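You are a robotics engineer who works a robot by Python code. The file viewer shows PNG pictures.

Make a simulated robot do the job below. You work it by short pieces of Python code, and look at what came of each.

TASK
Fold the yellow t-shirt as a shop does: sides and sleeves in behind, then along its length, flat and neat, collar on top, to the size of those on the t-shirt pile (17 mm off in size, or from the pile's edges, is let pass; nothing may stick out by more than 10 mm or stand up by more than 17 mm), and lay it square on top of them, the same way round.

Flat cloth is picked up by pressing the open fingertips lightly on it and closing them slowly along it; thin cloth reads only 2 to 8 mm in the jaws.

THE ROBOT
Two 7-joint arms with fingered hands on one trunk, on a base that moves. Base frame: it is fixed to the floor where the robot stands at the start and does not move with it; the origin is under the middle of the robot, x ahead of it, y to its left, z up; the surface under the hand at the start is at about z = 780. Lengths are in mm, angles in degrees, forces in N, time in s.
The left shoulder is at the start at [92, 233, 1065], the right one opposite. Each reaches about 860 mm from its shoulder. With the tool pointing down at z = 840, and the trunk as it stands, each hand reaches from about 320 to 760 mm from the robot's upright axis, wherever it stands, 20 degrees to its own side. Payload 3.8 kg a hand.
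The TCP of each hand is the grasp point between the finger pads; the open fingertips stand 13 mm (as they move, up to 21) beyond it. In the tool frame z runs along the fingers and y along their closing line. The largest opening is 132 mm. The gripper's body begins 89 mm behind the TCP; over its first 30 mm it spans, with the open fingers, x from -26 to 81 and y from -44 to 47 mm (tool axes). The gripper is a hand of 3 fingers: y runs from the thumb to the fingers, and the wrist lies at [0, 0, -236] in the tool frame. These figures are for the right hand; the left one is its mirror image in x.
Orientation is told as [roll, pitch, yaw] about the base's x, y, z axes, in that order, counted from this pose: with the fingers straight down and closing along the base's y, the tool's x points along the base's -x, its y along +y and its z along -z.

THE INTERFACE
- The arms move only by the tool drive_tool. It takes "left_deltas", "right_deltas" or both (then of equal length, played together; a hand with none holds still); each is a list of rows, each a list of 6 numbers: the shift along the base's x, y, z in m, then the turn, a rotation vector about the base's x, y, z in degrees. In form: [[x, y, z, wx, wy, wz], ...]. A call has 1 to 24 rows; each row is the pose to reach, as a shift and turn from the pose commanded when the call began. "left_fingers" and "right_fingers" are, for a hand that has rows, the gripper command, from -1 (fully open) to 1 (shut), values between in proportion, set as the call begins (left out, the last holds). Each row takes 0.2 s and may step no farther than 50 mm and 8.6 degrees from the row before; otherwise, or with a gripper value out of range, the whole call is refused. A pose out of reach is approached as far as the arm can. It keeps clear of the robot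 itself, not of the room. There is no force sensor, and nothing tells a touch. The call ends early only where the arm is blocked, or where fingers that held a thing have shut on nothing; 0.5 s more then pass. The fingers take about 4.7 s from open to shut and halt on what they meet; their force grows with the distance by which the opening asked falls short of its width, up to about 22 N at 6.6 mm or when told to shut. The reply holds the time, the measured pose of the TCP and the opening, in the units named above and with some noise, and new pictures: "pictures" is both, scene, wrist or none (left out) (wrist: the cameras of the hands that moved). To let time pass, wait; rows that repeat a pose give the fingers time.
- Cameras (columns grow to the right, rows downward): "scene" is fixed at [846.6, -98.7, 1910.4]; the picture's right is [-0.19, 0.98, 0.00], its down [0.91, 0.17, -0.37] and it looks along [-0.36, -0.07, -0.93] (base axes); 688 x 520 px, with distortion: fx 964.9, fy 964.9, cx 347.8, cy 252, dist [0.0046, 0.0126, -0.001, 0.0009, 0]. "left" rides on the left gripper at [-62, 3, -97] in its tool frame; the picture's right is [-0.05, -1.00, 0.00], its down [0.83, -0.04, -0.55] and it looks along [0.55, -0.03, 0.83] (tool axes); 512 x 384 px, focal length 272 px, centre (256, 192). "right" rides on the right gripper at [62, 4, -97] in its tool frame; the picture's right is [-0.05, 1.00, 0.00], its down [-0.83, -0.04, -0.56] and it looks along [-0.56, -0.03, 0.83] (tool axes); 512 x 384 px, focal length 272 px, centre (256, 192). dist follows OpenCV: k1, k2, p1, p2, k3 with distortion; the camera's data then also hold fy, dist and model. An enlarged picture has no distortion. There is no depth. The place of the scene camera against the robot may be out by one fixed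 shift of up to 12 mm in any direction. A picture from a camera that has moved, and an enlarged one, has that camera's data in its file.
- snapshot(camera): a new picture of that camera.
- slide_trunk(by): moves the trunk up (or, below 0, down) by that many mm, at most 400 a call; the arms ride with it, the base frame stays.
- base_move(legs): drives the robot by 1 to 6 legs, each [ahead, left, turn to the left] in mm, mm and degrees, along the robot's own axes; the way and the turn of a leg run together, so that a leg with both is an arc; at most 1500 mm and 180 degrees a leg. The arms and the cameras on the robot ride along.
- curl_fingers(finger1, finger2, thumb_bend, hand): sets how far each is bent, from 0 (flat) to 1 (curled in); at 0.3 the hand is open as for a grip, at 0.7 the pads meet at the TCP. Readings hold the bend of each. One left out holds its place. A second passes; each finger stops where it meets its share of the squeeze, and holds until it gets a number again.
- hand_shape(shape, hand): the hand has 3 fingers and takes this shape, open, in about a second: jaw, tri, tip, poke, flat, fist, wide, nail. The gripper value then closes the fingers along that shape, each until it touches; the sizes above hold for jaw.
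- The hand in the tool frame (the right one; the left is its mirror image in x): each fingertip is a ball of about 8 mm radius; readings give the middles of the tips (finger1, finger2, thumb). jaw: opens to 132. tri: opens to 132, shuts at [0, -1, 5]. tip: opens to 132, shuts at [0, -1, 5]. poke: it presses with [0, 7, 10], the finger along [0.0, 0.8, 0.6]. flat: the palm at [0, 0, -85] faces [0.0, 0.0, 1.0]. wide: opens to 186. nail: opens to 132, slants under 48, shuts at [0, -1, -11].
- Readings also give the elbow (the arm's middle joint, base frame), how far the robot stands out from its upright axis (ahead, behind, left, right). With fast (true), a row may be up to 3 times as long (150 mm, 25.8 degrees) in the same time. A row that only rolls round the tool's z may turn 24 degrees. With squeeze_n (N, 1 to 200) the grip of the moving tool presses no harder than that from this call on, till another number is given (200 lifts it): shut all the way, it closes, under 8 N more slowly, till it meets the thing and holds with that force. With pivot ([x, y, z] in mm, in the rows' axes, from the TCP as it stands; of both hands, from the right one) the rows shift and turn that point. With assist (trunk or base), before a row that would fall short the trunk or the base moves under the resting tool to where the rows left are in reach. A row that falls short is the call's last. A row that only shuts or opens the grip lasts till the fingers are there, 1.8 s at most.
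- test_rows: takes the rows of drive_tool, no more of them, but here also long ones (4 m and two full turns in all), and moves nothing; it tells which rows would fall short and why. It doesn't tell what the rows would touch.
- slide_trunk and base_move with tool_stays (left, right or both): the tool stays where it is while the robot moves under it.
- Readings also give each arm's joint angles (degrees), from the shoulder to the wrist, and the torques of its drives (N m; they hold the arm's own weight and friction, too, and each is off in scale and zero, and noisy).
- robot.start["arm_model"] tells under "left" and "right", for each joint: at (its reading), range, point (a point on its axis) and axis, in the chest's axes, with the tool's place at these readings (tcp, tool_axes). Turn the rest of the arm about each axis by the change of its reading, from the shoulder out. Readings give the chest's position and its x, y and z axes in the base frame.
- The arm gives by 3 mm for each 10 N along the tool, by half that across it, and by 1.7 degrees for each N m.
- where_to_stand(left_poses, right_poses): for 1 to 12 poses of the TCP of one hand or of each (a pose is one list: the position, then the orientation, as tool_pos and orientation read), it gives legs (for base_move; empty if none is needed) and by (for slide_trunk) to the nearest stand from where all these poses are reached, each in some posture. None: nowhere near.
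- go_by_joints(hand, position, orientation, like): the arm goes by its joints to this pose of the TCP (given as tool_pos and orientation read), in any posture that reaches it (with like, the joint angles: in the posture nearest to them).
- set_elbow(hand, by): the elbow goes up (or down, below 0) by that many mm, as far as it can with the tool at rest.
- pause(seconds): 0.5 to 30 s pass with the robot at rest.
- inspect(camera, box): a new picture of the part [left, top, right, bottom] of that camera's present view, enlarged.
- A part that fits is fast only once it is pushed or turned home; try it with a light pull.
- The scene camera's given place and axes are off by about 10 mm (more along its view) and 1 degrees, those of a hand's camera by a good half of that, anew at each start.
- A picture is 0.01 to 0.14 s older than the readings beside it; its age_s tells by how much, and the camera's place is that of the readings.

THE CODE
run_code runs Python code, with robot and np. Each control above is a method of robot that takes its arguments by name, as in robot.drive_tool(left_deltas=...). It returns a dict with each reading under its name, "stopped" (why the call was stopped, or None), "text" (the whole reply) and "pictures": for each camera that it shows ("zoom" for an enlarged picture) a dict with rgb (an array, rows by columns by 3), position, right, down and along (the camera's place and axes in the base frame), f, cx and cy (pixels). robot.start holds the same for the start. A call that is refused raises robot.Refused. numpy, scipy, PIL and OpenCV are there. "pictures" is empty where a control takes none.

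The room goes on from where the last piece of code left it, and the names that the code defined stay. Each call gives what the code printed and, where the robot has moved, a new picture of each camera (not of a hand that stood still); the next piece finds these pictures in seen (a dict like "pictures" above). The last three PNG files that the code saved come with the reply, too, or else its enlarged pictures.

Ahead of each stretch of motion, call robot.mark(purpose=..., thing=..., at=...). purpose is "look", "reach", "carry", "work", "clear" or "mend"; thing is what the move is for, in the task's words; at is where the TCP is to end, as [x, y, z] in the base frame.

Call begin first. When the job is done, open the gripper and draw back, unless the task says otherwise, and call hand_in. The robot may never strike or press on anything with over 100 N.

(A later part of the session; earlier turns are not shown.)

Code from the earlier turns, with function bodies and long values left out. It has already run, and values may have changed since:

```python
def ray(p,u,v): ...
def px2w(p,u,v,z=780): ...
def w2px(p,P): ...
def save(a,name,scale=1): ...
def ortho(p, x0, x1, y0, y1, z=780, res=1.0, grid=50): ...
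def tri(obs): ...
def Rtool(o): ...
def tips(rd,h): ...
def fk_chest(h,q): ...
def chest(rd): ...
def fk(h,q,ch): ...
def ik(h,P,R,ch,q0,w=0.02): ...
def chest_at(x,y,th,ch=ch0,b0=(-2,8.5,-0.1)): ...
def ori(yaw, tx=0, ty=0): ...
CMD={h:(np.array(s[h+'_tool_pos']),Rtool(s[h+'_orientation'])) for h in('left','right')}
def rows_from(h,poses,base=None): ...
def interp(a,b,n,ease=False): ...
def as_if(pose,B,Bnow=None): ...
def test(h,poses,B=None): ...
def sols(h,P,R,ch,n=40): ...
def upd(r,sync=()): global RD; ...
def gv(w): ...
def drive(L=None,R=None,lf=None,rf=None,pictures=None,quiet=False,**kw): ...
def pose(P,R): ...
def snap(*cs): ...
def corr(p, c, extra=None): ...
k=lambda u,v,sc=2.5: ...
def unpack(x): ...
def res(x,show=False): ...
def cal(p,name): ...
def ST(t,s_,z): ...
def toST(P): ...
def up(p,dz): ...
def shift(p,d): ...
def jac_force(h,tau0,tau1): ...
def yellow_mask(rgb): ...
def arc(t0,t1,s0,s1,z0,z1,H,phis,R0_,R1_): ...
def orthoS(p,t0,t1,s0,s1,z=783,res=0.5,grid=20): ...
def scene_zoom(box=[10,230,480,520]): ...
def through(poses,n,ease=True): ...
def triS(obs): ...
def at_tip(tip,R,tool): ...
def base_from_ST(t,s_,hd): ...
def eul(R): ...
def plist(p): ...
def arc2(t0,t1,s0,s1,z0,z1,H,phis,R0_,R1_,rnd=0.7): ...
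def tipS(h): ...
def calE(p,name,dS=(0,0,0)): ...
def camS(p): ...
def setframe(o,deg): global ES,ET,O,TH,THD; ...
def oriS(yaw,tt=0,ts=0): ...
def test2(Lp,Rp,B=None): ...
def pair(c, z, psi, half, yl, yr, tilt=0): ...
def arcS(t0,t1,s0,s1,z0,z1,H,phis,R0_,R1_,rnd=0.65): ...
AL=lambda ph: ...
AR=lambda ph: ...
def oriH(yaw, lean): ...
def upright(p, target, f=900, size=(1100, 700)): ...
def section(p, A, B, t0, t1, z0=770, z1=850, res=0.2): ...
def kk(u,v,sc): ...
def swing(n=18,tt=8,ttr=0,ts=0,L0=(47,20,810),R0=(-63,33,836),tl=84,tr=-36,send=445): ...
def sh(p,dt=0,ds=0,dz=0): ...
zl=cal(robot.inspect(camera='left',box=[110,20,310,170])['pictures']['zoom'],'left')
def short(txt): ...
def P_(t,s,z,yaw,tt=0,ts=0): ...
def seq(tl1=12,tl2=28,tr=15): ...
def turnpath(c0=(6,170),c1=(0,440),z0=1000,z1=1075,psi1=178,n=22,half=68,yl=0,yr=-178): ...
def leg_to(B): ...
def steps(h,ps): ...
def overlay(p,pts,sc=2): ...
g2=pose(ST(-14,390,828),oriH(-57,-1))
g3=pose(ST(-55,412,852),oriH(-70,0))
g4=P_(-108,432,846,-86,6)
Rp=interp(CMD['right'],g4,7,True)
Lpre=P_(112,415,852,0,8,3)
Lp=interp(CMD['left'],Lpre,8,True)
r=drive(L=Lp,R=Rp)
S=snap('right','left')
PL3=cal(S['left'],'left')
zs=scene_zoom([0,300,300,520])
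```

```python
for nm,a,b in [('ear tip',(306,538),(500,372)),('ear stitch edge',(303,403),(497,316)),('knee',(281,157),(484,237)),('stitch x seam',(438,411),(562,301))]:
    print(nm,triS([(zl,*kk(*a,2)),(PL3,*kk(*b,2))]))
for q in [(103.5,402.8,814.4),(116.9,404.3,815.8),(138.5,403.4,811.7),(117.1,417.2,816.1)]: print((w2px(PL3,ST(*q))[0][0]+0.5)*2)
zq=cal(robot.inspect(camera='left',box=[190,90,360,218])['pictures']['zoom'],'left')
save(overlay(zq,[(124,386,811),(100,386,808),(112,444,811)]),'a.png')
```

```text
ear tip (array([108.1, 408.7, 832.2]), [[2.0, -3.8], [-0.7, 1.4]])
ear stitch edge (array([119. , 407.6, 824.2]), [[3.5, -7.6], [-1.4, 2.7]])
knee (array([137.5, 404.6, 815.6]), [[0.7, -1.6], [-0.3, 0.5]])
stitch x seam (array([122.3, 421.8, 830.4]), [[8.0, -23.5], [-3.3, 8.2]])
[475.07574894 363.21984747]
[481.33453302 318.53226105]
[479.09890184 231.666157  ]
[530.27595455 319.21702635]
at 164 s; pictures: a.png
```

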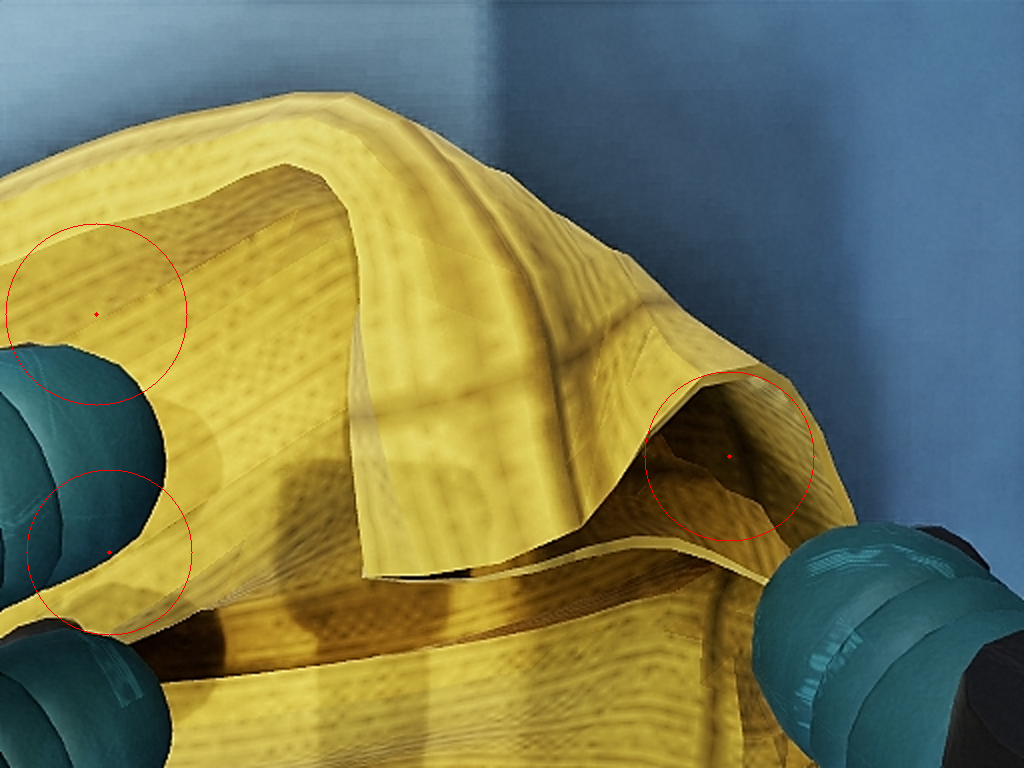

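```python
g=P_(115,419,812,0,6,3)
r=drive(L=interp(CMD['left'],g,4,True))
r=drive(L=[g],lf=1,squeeze_n=8)
print(tipS('left'))
S=snap('left'); save(S['left']['rgb'],'l.png',2)
zq=cal(robot.inspect(camera='left',box=[180,100,360,235])['pictures']['zoom'],'left'); save(zq['rgb'],'a.png',2)
```

```text
left t 165.2 pos [757.5, -480.5, 811.5] err [-0.5 -0.2 -0.5] ori [-3.0, -5.8, -1.0] w 42.6 tips [[-12.5, 28.7, 5.0], [12.2, 29.1, 5.0], [0.4, -29.2, 4.6]] 
   q [106.0, 24.9, -80.9, 62.0, -94.9, 76.2, -20.5] tau [11.78, 6.96, 4.52, 2.72, -0.12, -0.06, 0.02]
left t 168.2 pos [757.6, -480.3, 811.8] err [-0.4  0.  -0.2] ori [-3.0, -5.9, -1.0] w 0.0 tips [[-12.2, 6.2, 6.2], [12.4, 5.8, 7.5], [0.3, -5.1, 4.7]] 
   q [106.0, 24.9, -81.0, 62.1, -95.0, 76.2, -20.5] tau [11.67, 6.47, 4.96, 1.65, -0.03, -0.05, -0.06]
[array([127., 413., 807.]), array([103., 414., 803.]), array([115., 424., 807.])]
at 168 s; pictures: scene, left, l.png, a.png
```

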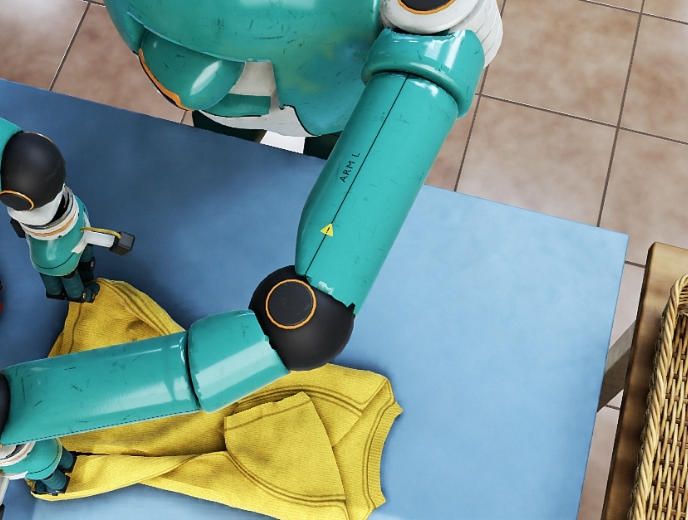

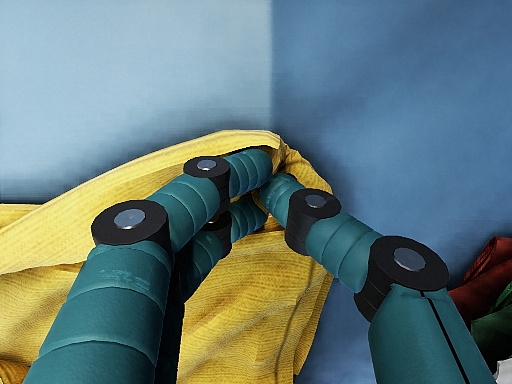

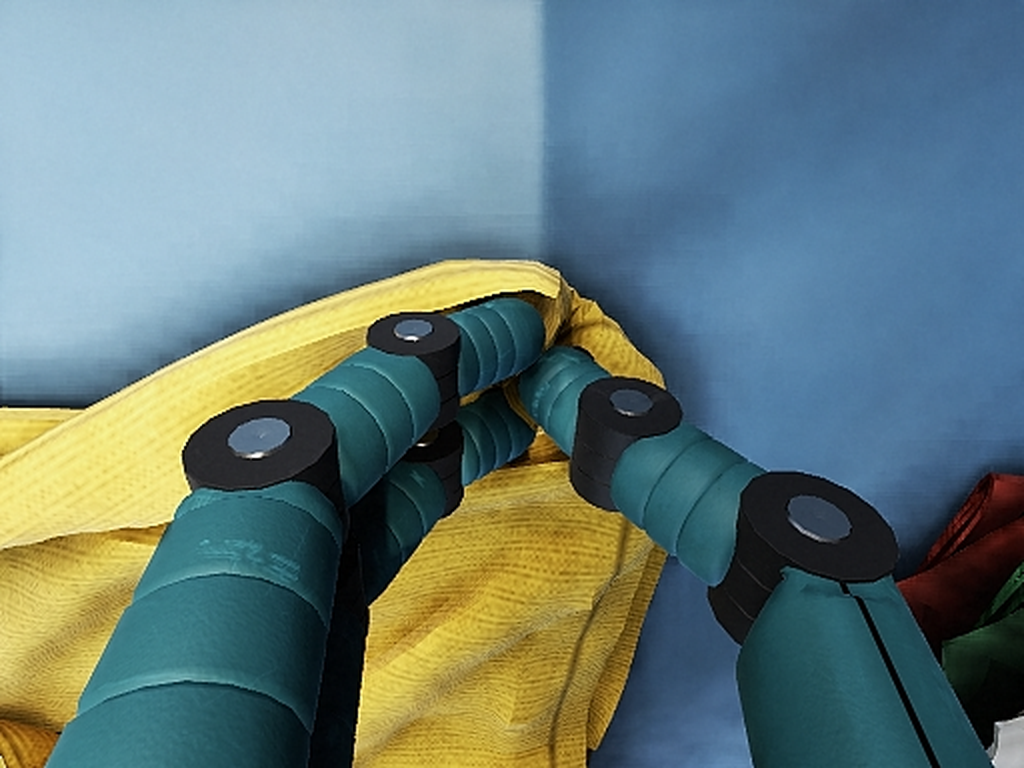

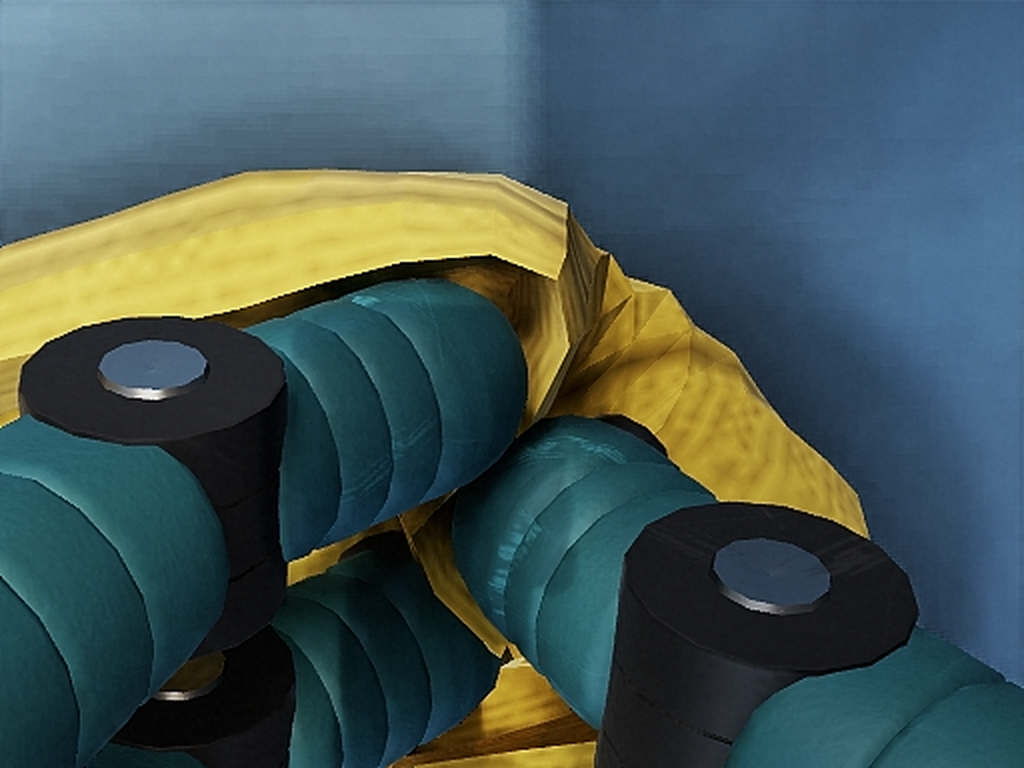

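```python
Lt=P_(158,440,840,85,12); Rt=P_(-146,438,840,-88,0)
Lp=through([CMD['left'],P_(128,432,838,35,8,1),Lt],13)
Rp=[CMD['right']]*4+interp(CMD['right'],Rt,9,True)
print(short(test2(Lp,Rp)),steps('left',Lp))
robot.mark(purpose='mend',thing='hem of the yellow t-shirt (stretch it flat)',at=list(map(float,Lt[0])))
r=drive(L=Lp,R=Rp)
S=snap('right','left'); save(S['right']['rgb'],'r.png',2); save(S['left']['rgb'],'l.png',2)
sc2=scene_zoom([0,230,420,520]); save(orthoS(sc2,-190,200,10,520,z=790,res=0.45),'b.png',1.0)
```

```text
every row is in reach (np.float64(6.6079526219430855), np.float64(8.264644020667534))
left t 171.2 pos [800.2, -502.4, 839.7] err [-0.4 -0.2 -0.3] ori [-11.9, -1.0, 84.2] w 0.0 tips [[-12.2, 6.2, 6.2], [11.9, 4.8, 7.2], [0.4, -4.5, 6.0]] 
   q [109.5, 16.1, -80.0, 45.6, -99.0, 77.9, 58.3] tau [12.25, 6.89, 3.22, 1.07, -0.34, -0.06, -0.01]
right t 171.2 pos [496.8, -494.4, 840.0] err [ 0.1 -0.1  0. ] ori [0.1, -0.2, -89.1] w 0.0 tips [[11.8, 6.3, 7.2], [-11.8, 5.8, 6.2], [-0.5, -6.7, 6.1]] 
   q [129.5, 51.0, -112.2, 131.0, 91.0, -55.7, 90.4] tau [16.26, 4.73, 4.44, -0.58, 0.25, -0.12, 0.01]
at 171 s; pictures: scene, right, left, r.png, l.png, b.png
```

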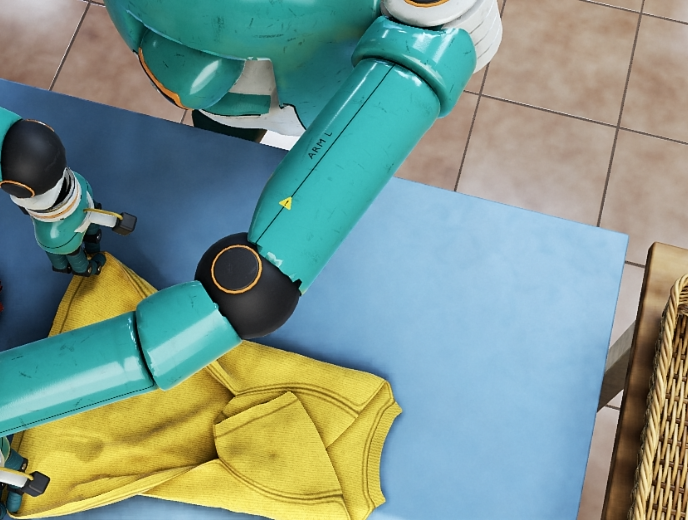

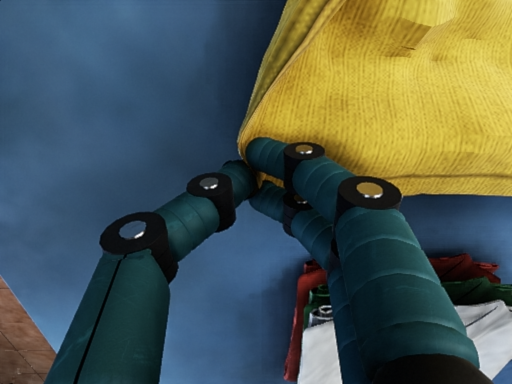

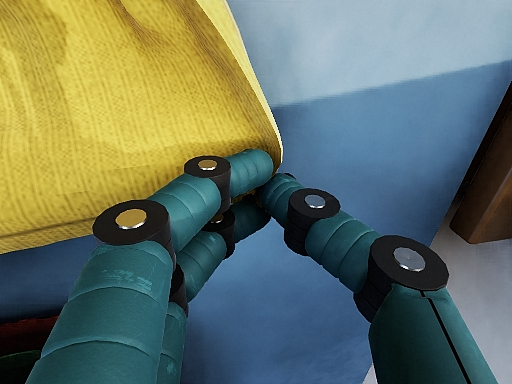

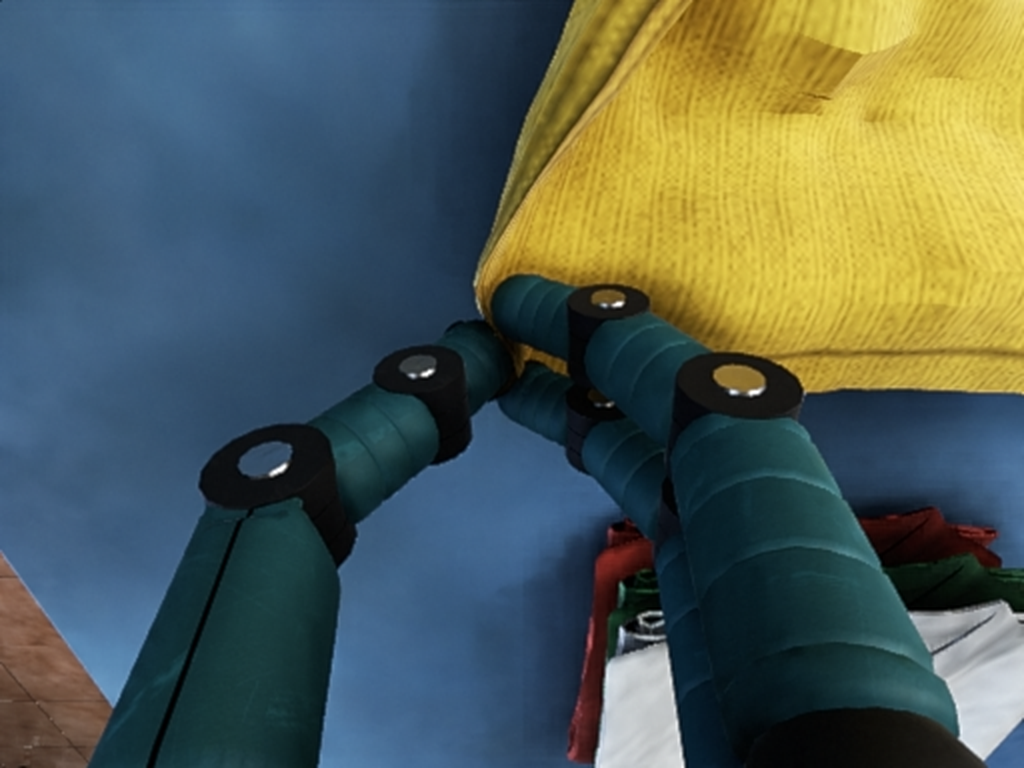

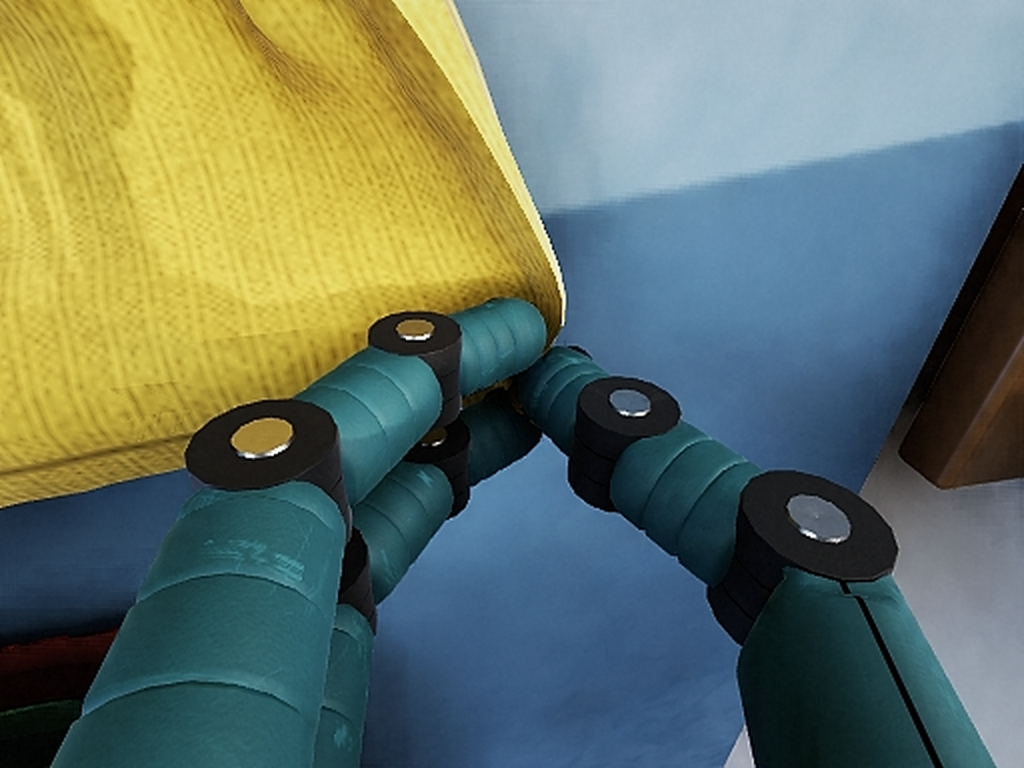

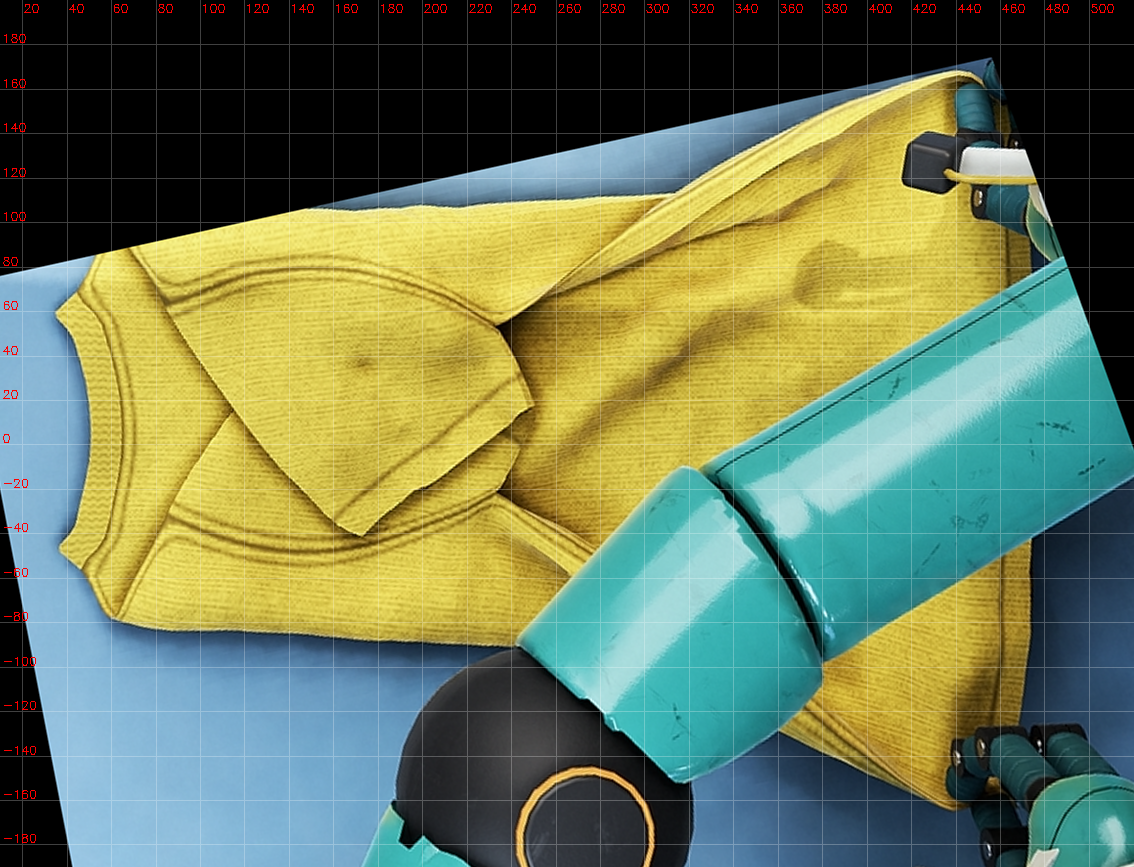

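```python
Lk=[CMD['left'],P_(135,452,846,87,12),P_(100,466,851,89,12),P_(66,474,836,90,10),P_(43,477,805,90,8)]
Rk=[CMD['right'],P_(-128,449,846,-89,12),P_(-112,458,850,-90,22)]
Lp=through(Lk,14); Rp=through(Rk,8)
print(short(test2(Lp,Rp+[Rp[-1]]*6)),steps('left',Lp),steps('right',Rp))
```

```text
every row is in reach (np.float64(12.68092560573461), np.float64(0.7239218271960473)) (np.float64(6.167691197386951), np.float64(3.3590867442048884))
at 171 s; pictures: scene
```

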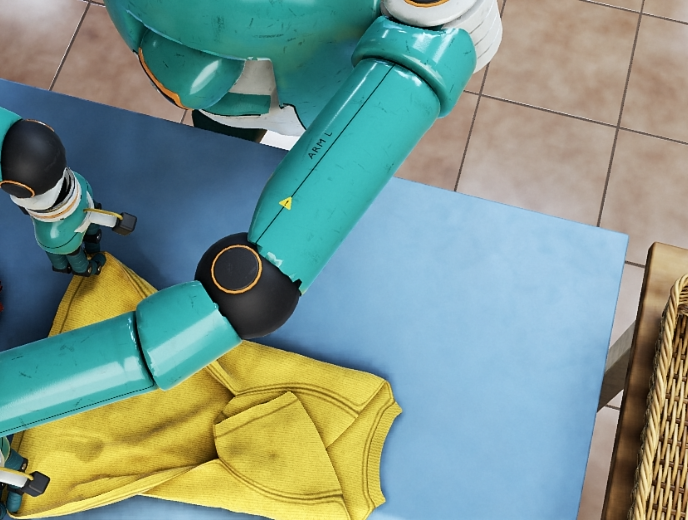

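```python
Lk=[CMD['left'],P_(136,452,846,87,12),P_(103,466,851,89,12),P_(70,474,836,90,10),P_(48,477,806,90,8)]
Lp=through(Lk,14)
robot.mark(purpose='work',thing='far side of the yellow t-shirt at the hem',at=list(map(float,Lk[-1][0])))
r=drive(L=Lp,R=Rp)
S=snap('right','left'); save(S['right']['rgb'],'r.png',2); PL4=cal(S['left'],'left'); save(S['left']['rgb'],'l.png',2)
sc2=scene_zoom([0,230,420,520]); save(orthoS(sc2,-190,200,10,520,z=790,res=0.45),'b.png',1.0)
```

```text
left t 174.7 pos [689.8, -537.1, 806.5] err [-0.1 -0.1  0.5] ori [-8.2, 0.0, 88.9] w 0.0 tips [[-12.2, 6.2, 6.2], [12.2, 4.8, 4.8], [0.4, -4.5, 6.0]] 
   q [107.2, 16.3, -81.4, 66.1, -100.6, 80.0, 83.0] tau [10.29, 6.04, 4.76, 3.02, -0.05, -0.01, -0.08]
right t 174.7 pos [530.4, -514.8, 849.9] err [ 0.1  0.2 -0.1] ori [22.0, 0.0, -91.0] w 0.0 tips [[11.8, 6.3, 7.2], [-11.8, 5.8, 6.2], [-0.5, -6.7, 6.1]] 
   q [130.7, 53.7, -116.2, 142.5, 57.7, -61.5, 116.3] tau [14.63, 3.53, 3.72, -0.57, -0.19, -0.31, 0.01]
at 175 s; pictures: scene, right, left, r.png, l.png, b.png
```

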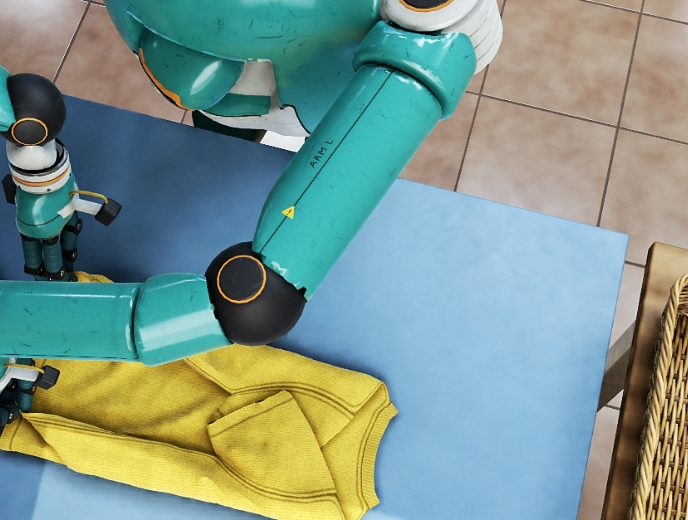

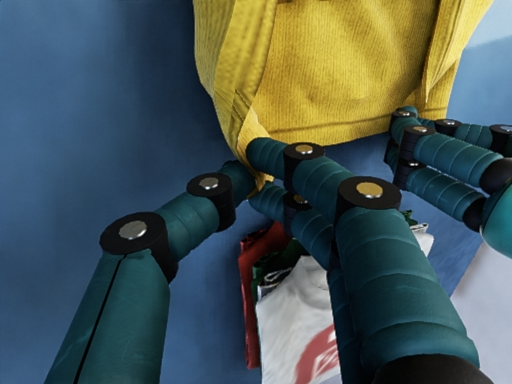

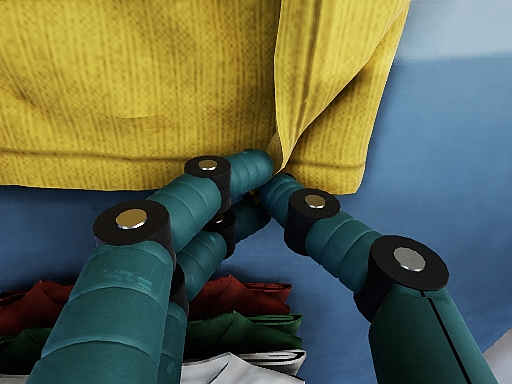

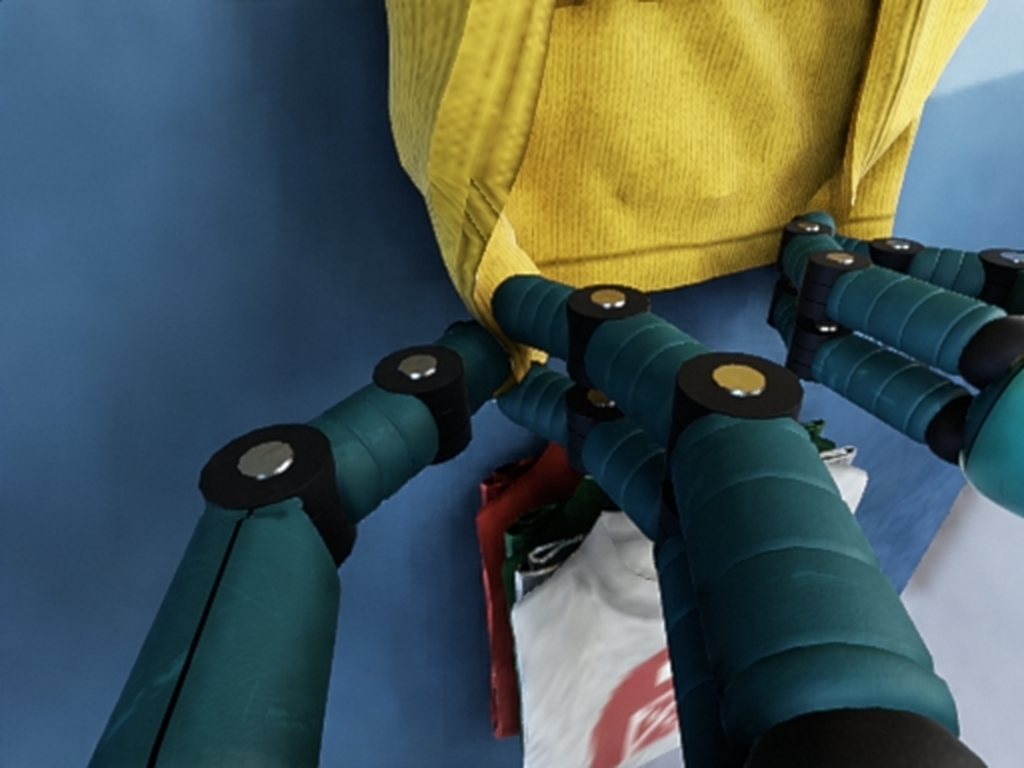

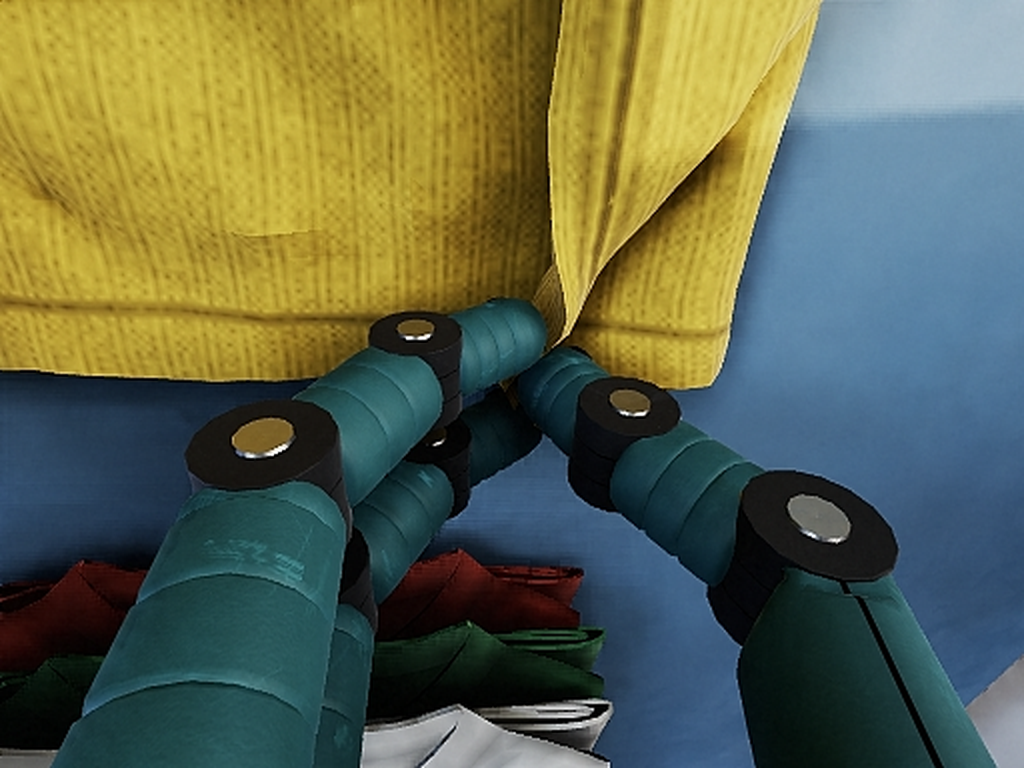

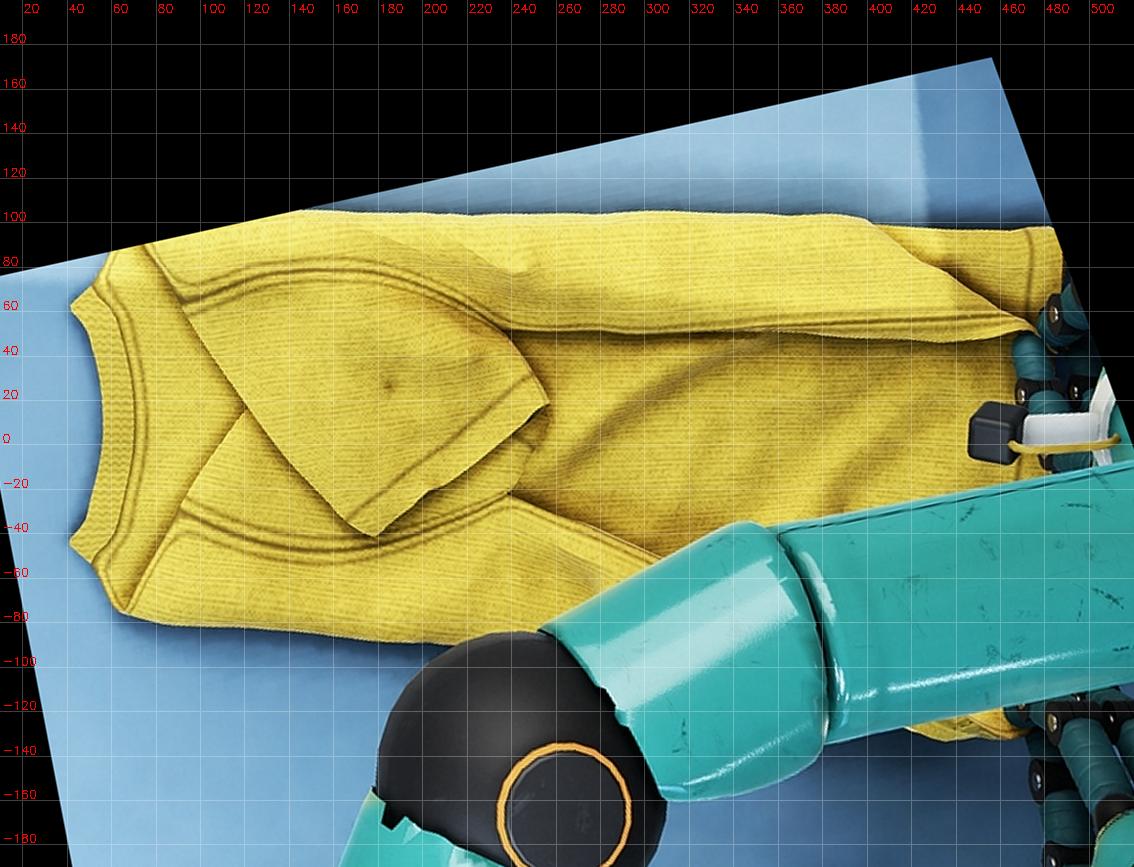

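```python
Lp=[P_(45,476,804,90,8),P_(42,475,802,90,8)]
r=drive(L=Lp,quiet=True)
Lp=[P_(t,475,z,90,8) for t,z in[(41,802),(38,802),(35,802),(32,802),(30,803),(29,808),(29,820),(29,838),(31,860)]]
robot.mark(purpose='clear',thing='far side of the yellow t-shirt at the hem',at=list(map(float,Lp[-1][0])))
r=drive(L=Lp,lf=gv(30),squeeze_n=10)
S=snap('right','left'); save(S['right']['rgb'],'r.png',2); PL5=cal(S['left'],'left'); save(S['left']['rgb'],'l.png',2)
sc2=scene_zoom([0,230,420,520]); save(orthoS(sc2,-190,200,10,520,z=790,res=0.45),'b.png',1.0)
```

```text
left t 178.3 pos [672.3, -534.4, 860.3] err [-0.7  0.3  0.3] ori [-8.2, 0.1, 88.9] w 30.4 tips [[-12.5, 23.1, 4.7], [11.9, 23.5, 5.5], [0.4, -24.0, 4.5]] 
   q [111.3, 19.6, -78.6, 73.4, -97.7, 84.9, 87.0] tau [10.87, 6.64, 5.24, 2.19, -0.06, 0.12, -0.02]
at 178 s; pictures: scene, left, r.png, l.png, b.png
```

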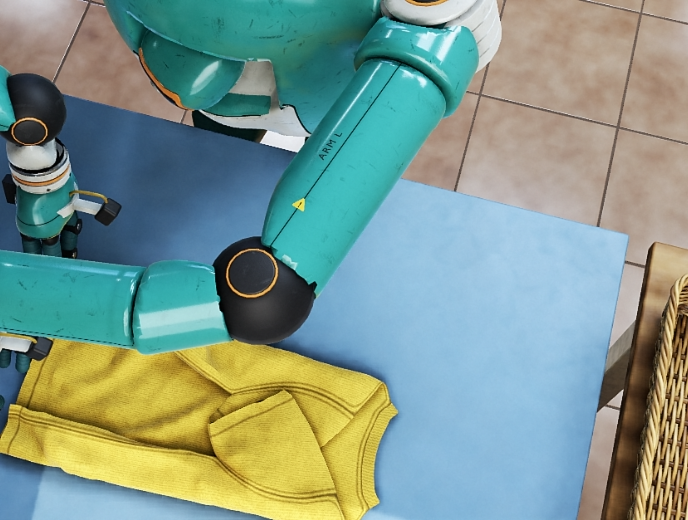

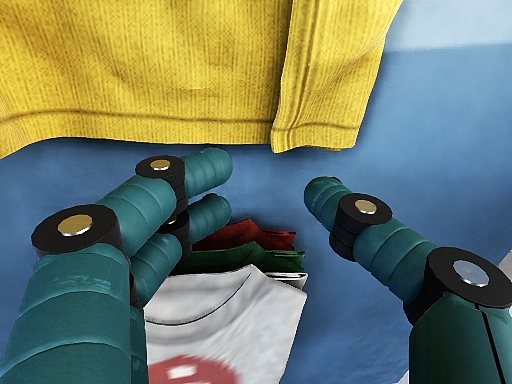

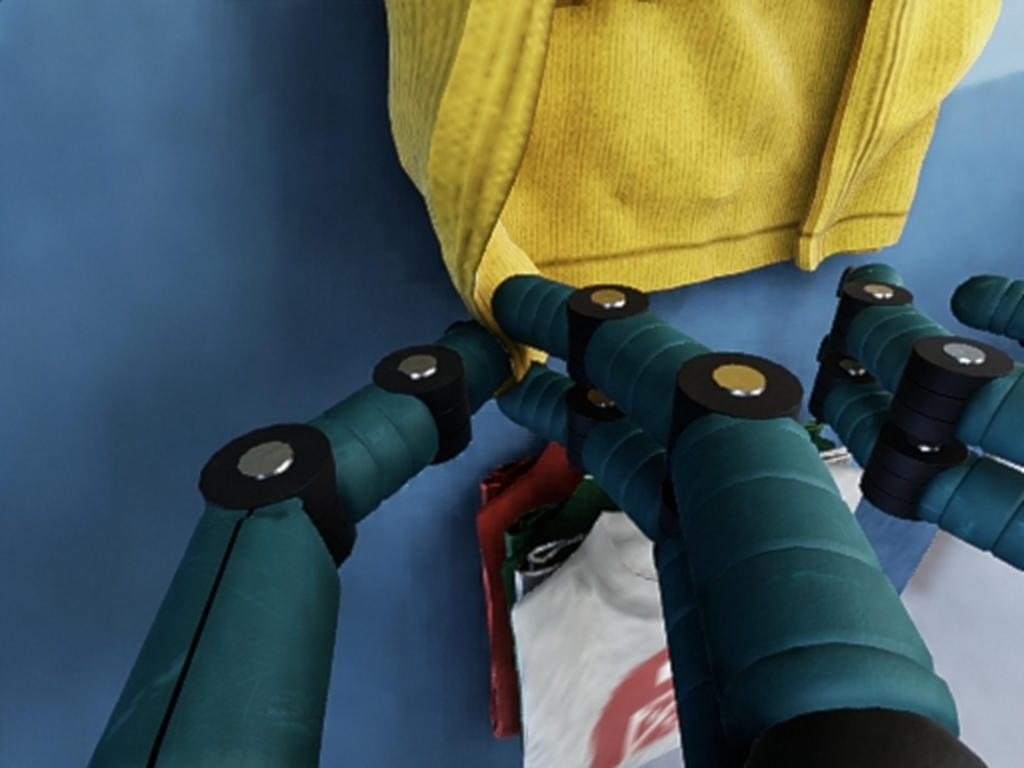

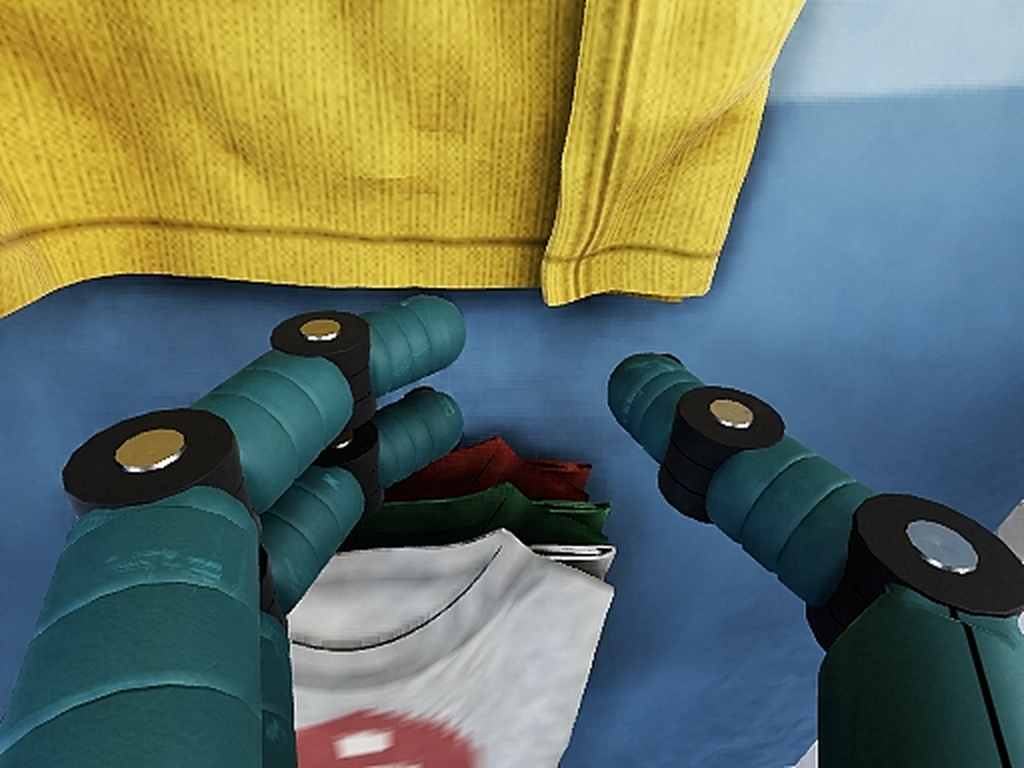

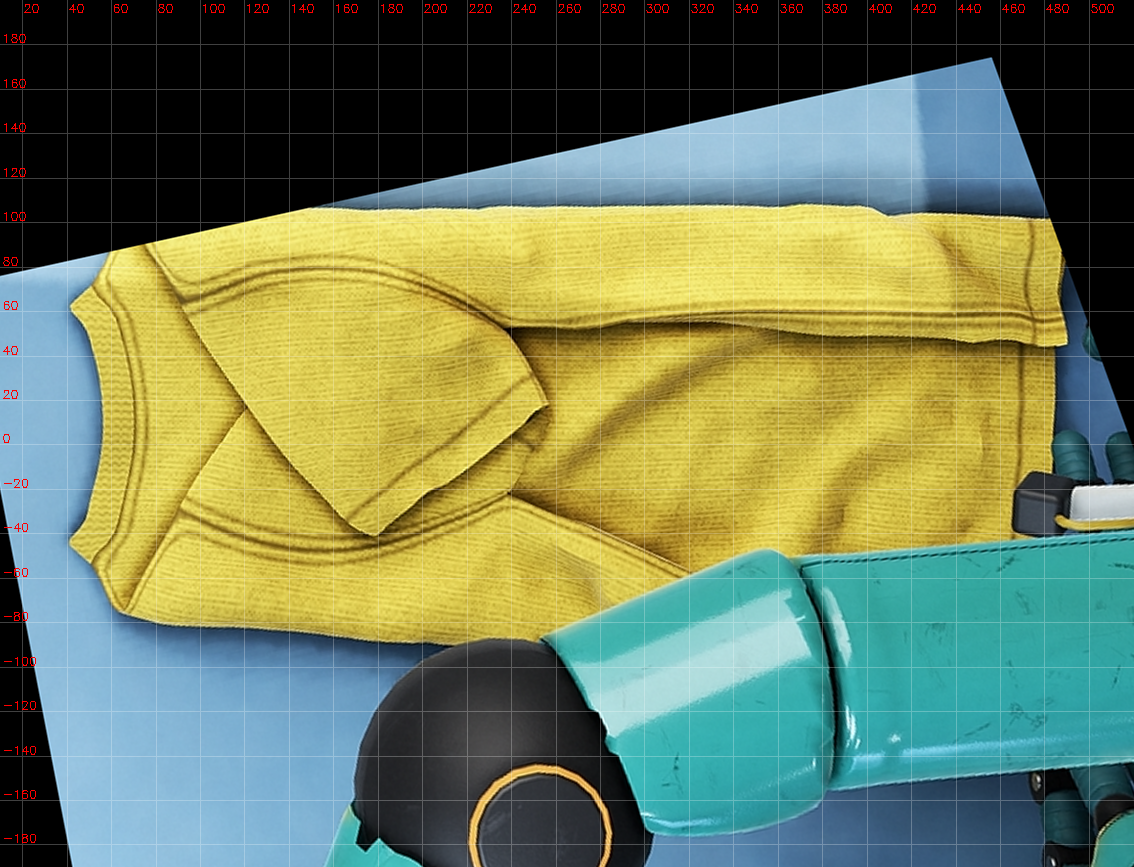

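```python
Lw=P_(105,455,965,0,4)
Lp=through([CMD['left'],P_(60,468,915,50,6),Lw],13)
Rk=[CMD['right'],P_(-82,467,856,-90,14),P_(-48,474,845,-90,7),P_(-22,477,824,-90,2),P_(-8,477,801,-90,0)]
Rp=[CMD['right']]*5+through(Rk,13)
Lp=Lp+[Lp[-1]]*(len(Rp)-len(Lp))
print(short(test2(Lp,Rp)),steps('left',Lp),steps('right',Rp))
```

```text
every row is in reach (np.float64(12.127556332498095), np.float64(8.637055497029)) (np.float64(12.103321872290941), np.float64(2.3160355453987957))
at 178 s; pictures: scene
```

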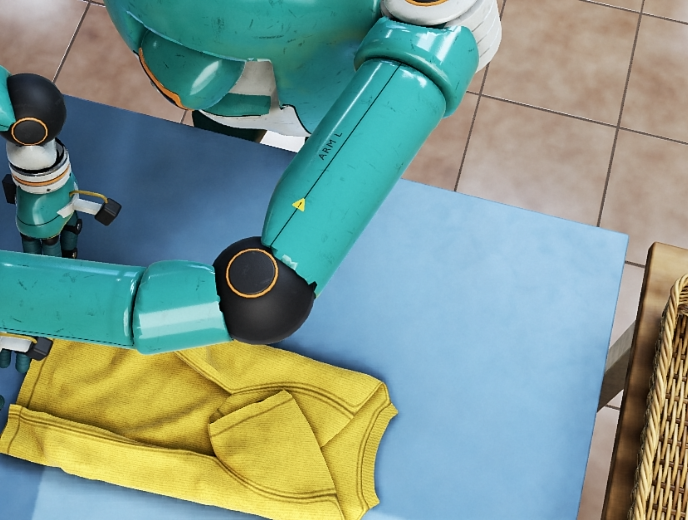

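```python
Lp=through([CMD['left'],P_(60,468,915,50,6),Lw],14)
Rk=[CMD['right'],P_(-82,465,856,-90,14),P_(-48,471,845,-90,7),P_(-22,474,824,-90,2),P_(-9,474,801,-90,0)]
Rp=[CMD['right']]*5+through(Rk,13)
robot.mark(purpose='work',thing='near side of the yellow t-shirt at the hem',at=list(map(float,Rk[-1][0])))
r=drive(L=Lp,R=Rp)
S=snap('right','left'); save(S['right']['rgb'],'r.png',2); PL6=cal(S['left'],'left'); PR6=cal(S['right'],'right'); save(S['left']['rgb'],'l.png',2)
sc2=scene_zoom([0,230,420,520]); save(orthoS(sc2,-190,200,10,520,z=790,res=0.45),'b.png',1.0)
```

```text
left t 182.3 pos [747.4, -515.8, 965.2] err [0.1 0.3 0.2] ori [0.2, -4.0, -0.9] w 30.4 tips [[-12.5, 23.1, 4.7], [11.9, 23.5, 5.5], [0.4, -24.0, 4.5]] 
   q [120.0, 18.4, -73.9, 48.5, -88.2, 93.6, -25.0] tau [12.01, 8.71, 4.44, 2.0, -0.03, 0.0, -0.04]
right t 182.3 pos [633.3, -533.0, 801.4] err [ 0.3 -0.   0.4] ori [-0.1, 0.0, -91.1] w 0.0 tips [[11.8, 6.3, 7.2], [-11.8, 5.8, 6.2], [-0.5, -6.7, 6.1]] 
   q [122.5, 47.3, -114.8, 100.8, 102.5, -54.5, 61.9] tau [18.84, 5.12, 4.72, -1.91, -0.02, 0.0, 0.01]
at 182 s; pictures: scene, right, left, r.png, l.png, b.png
```

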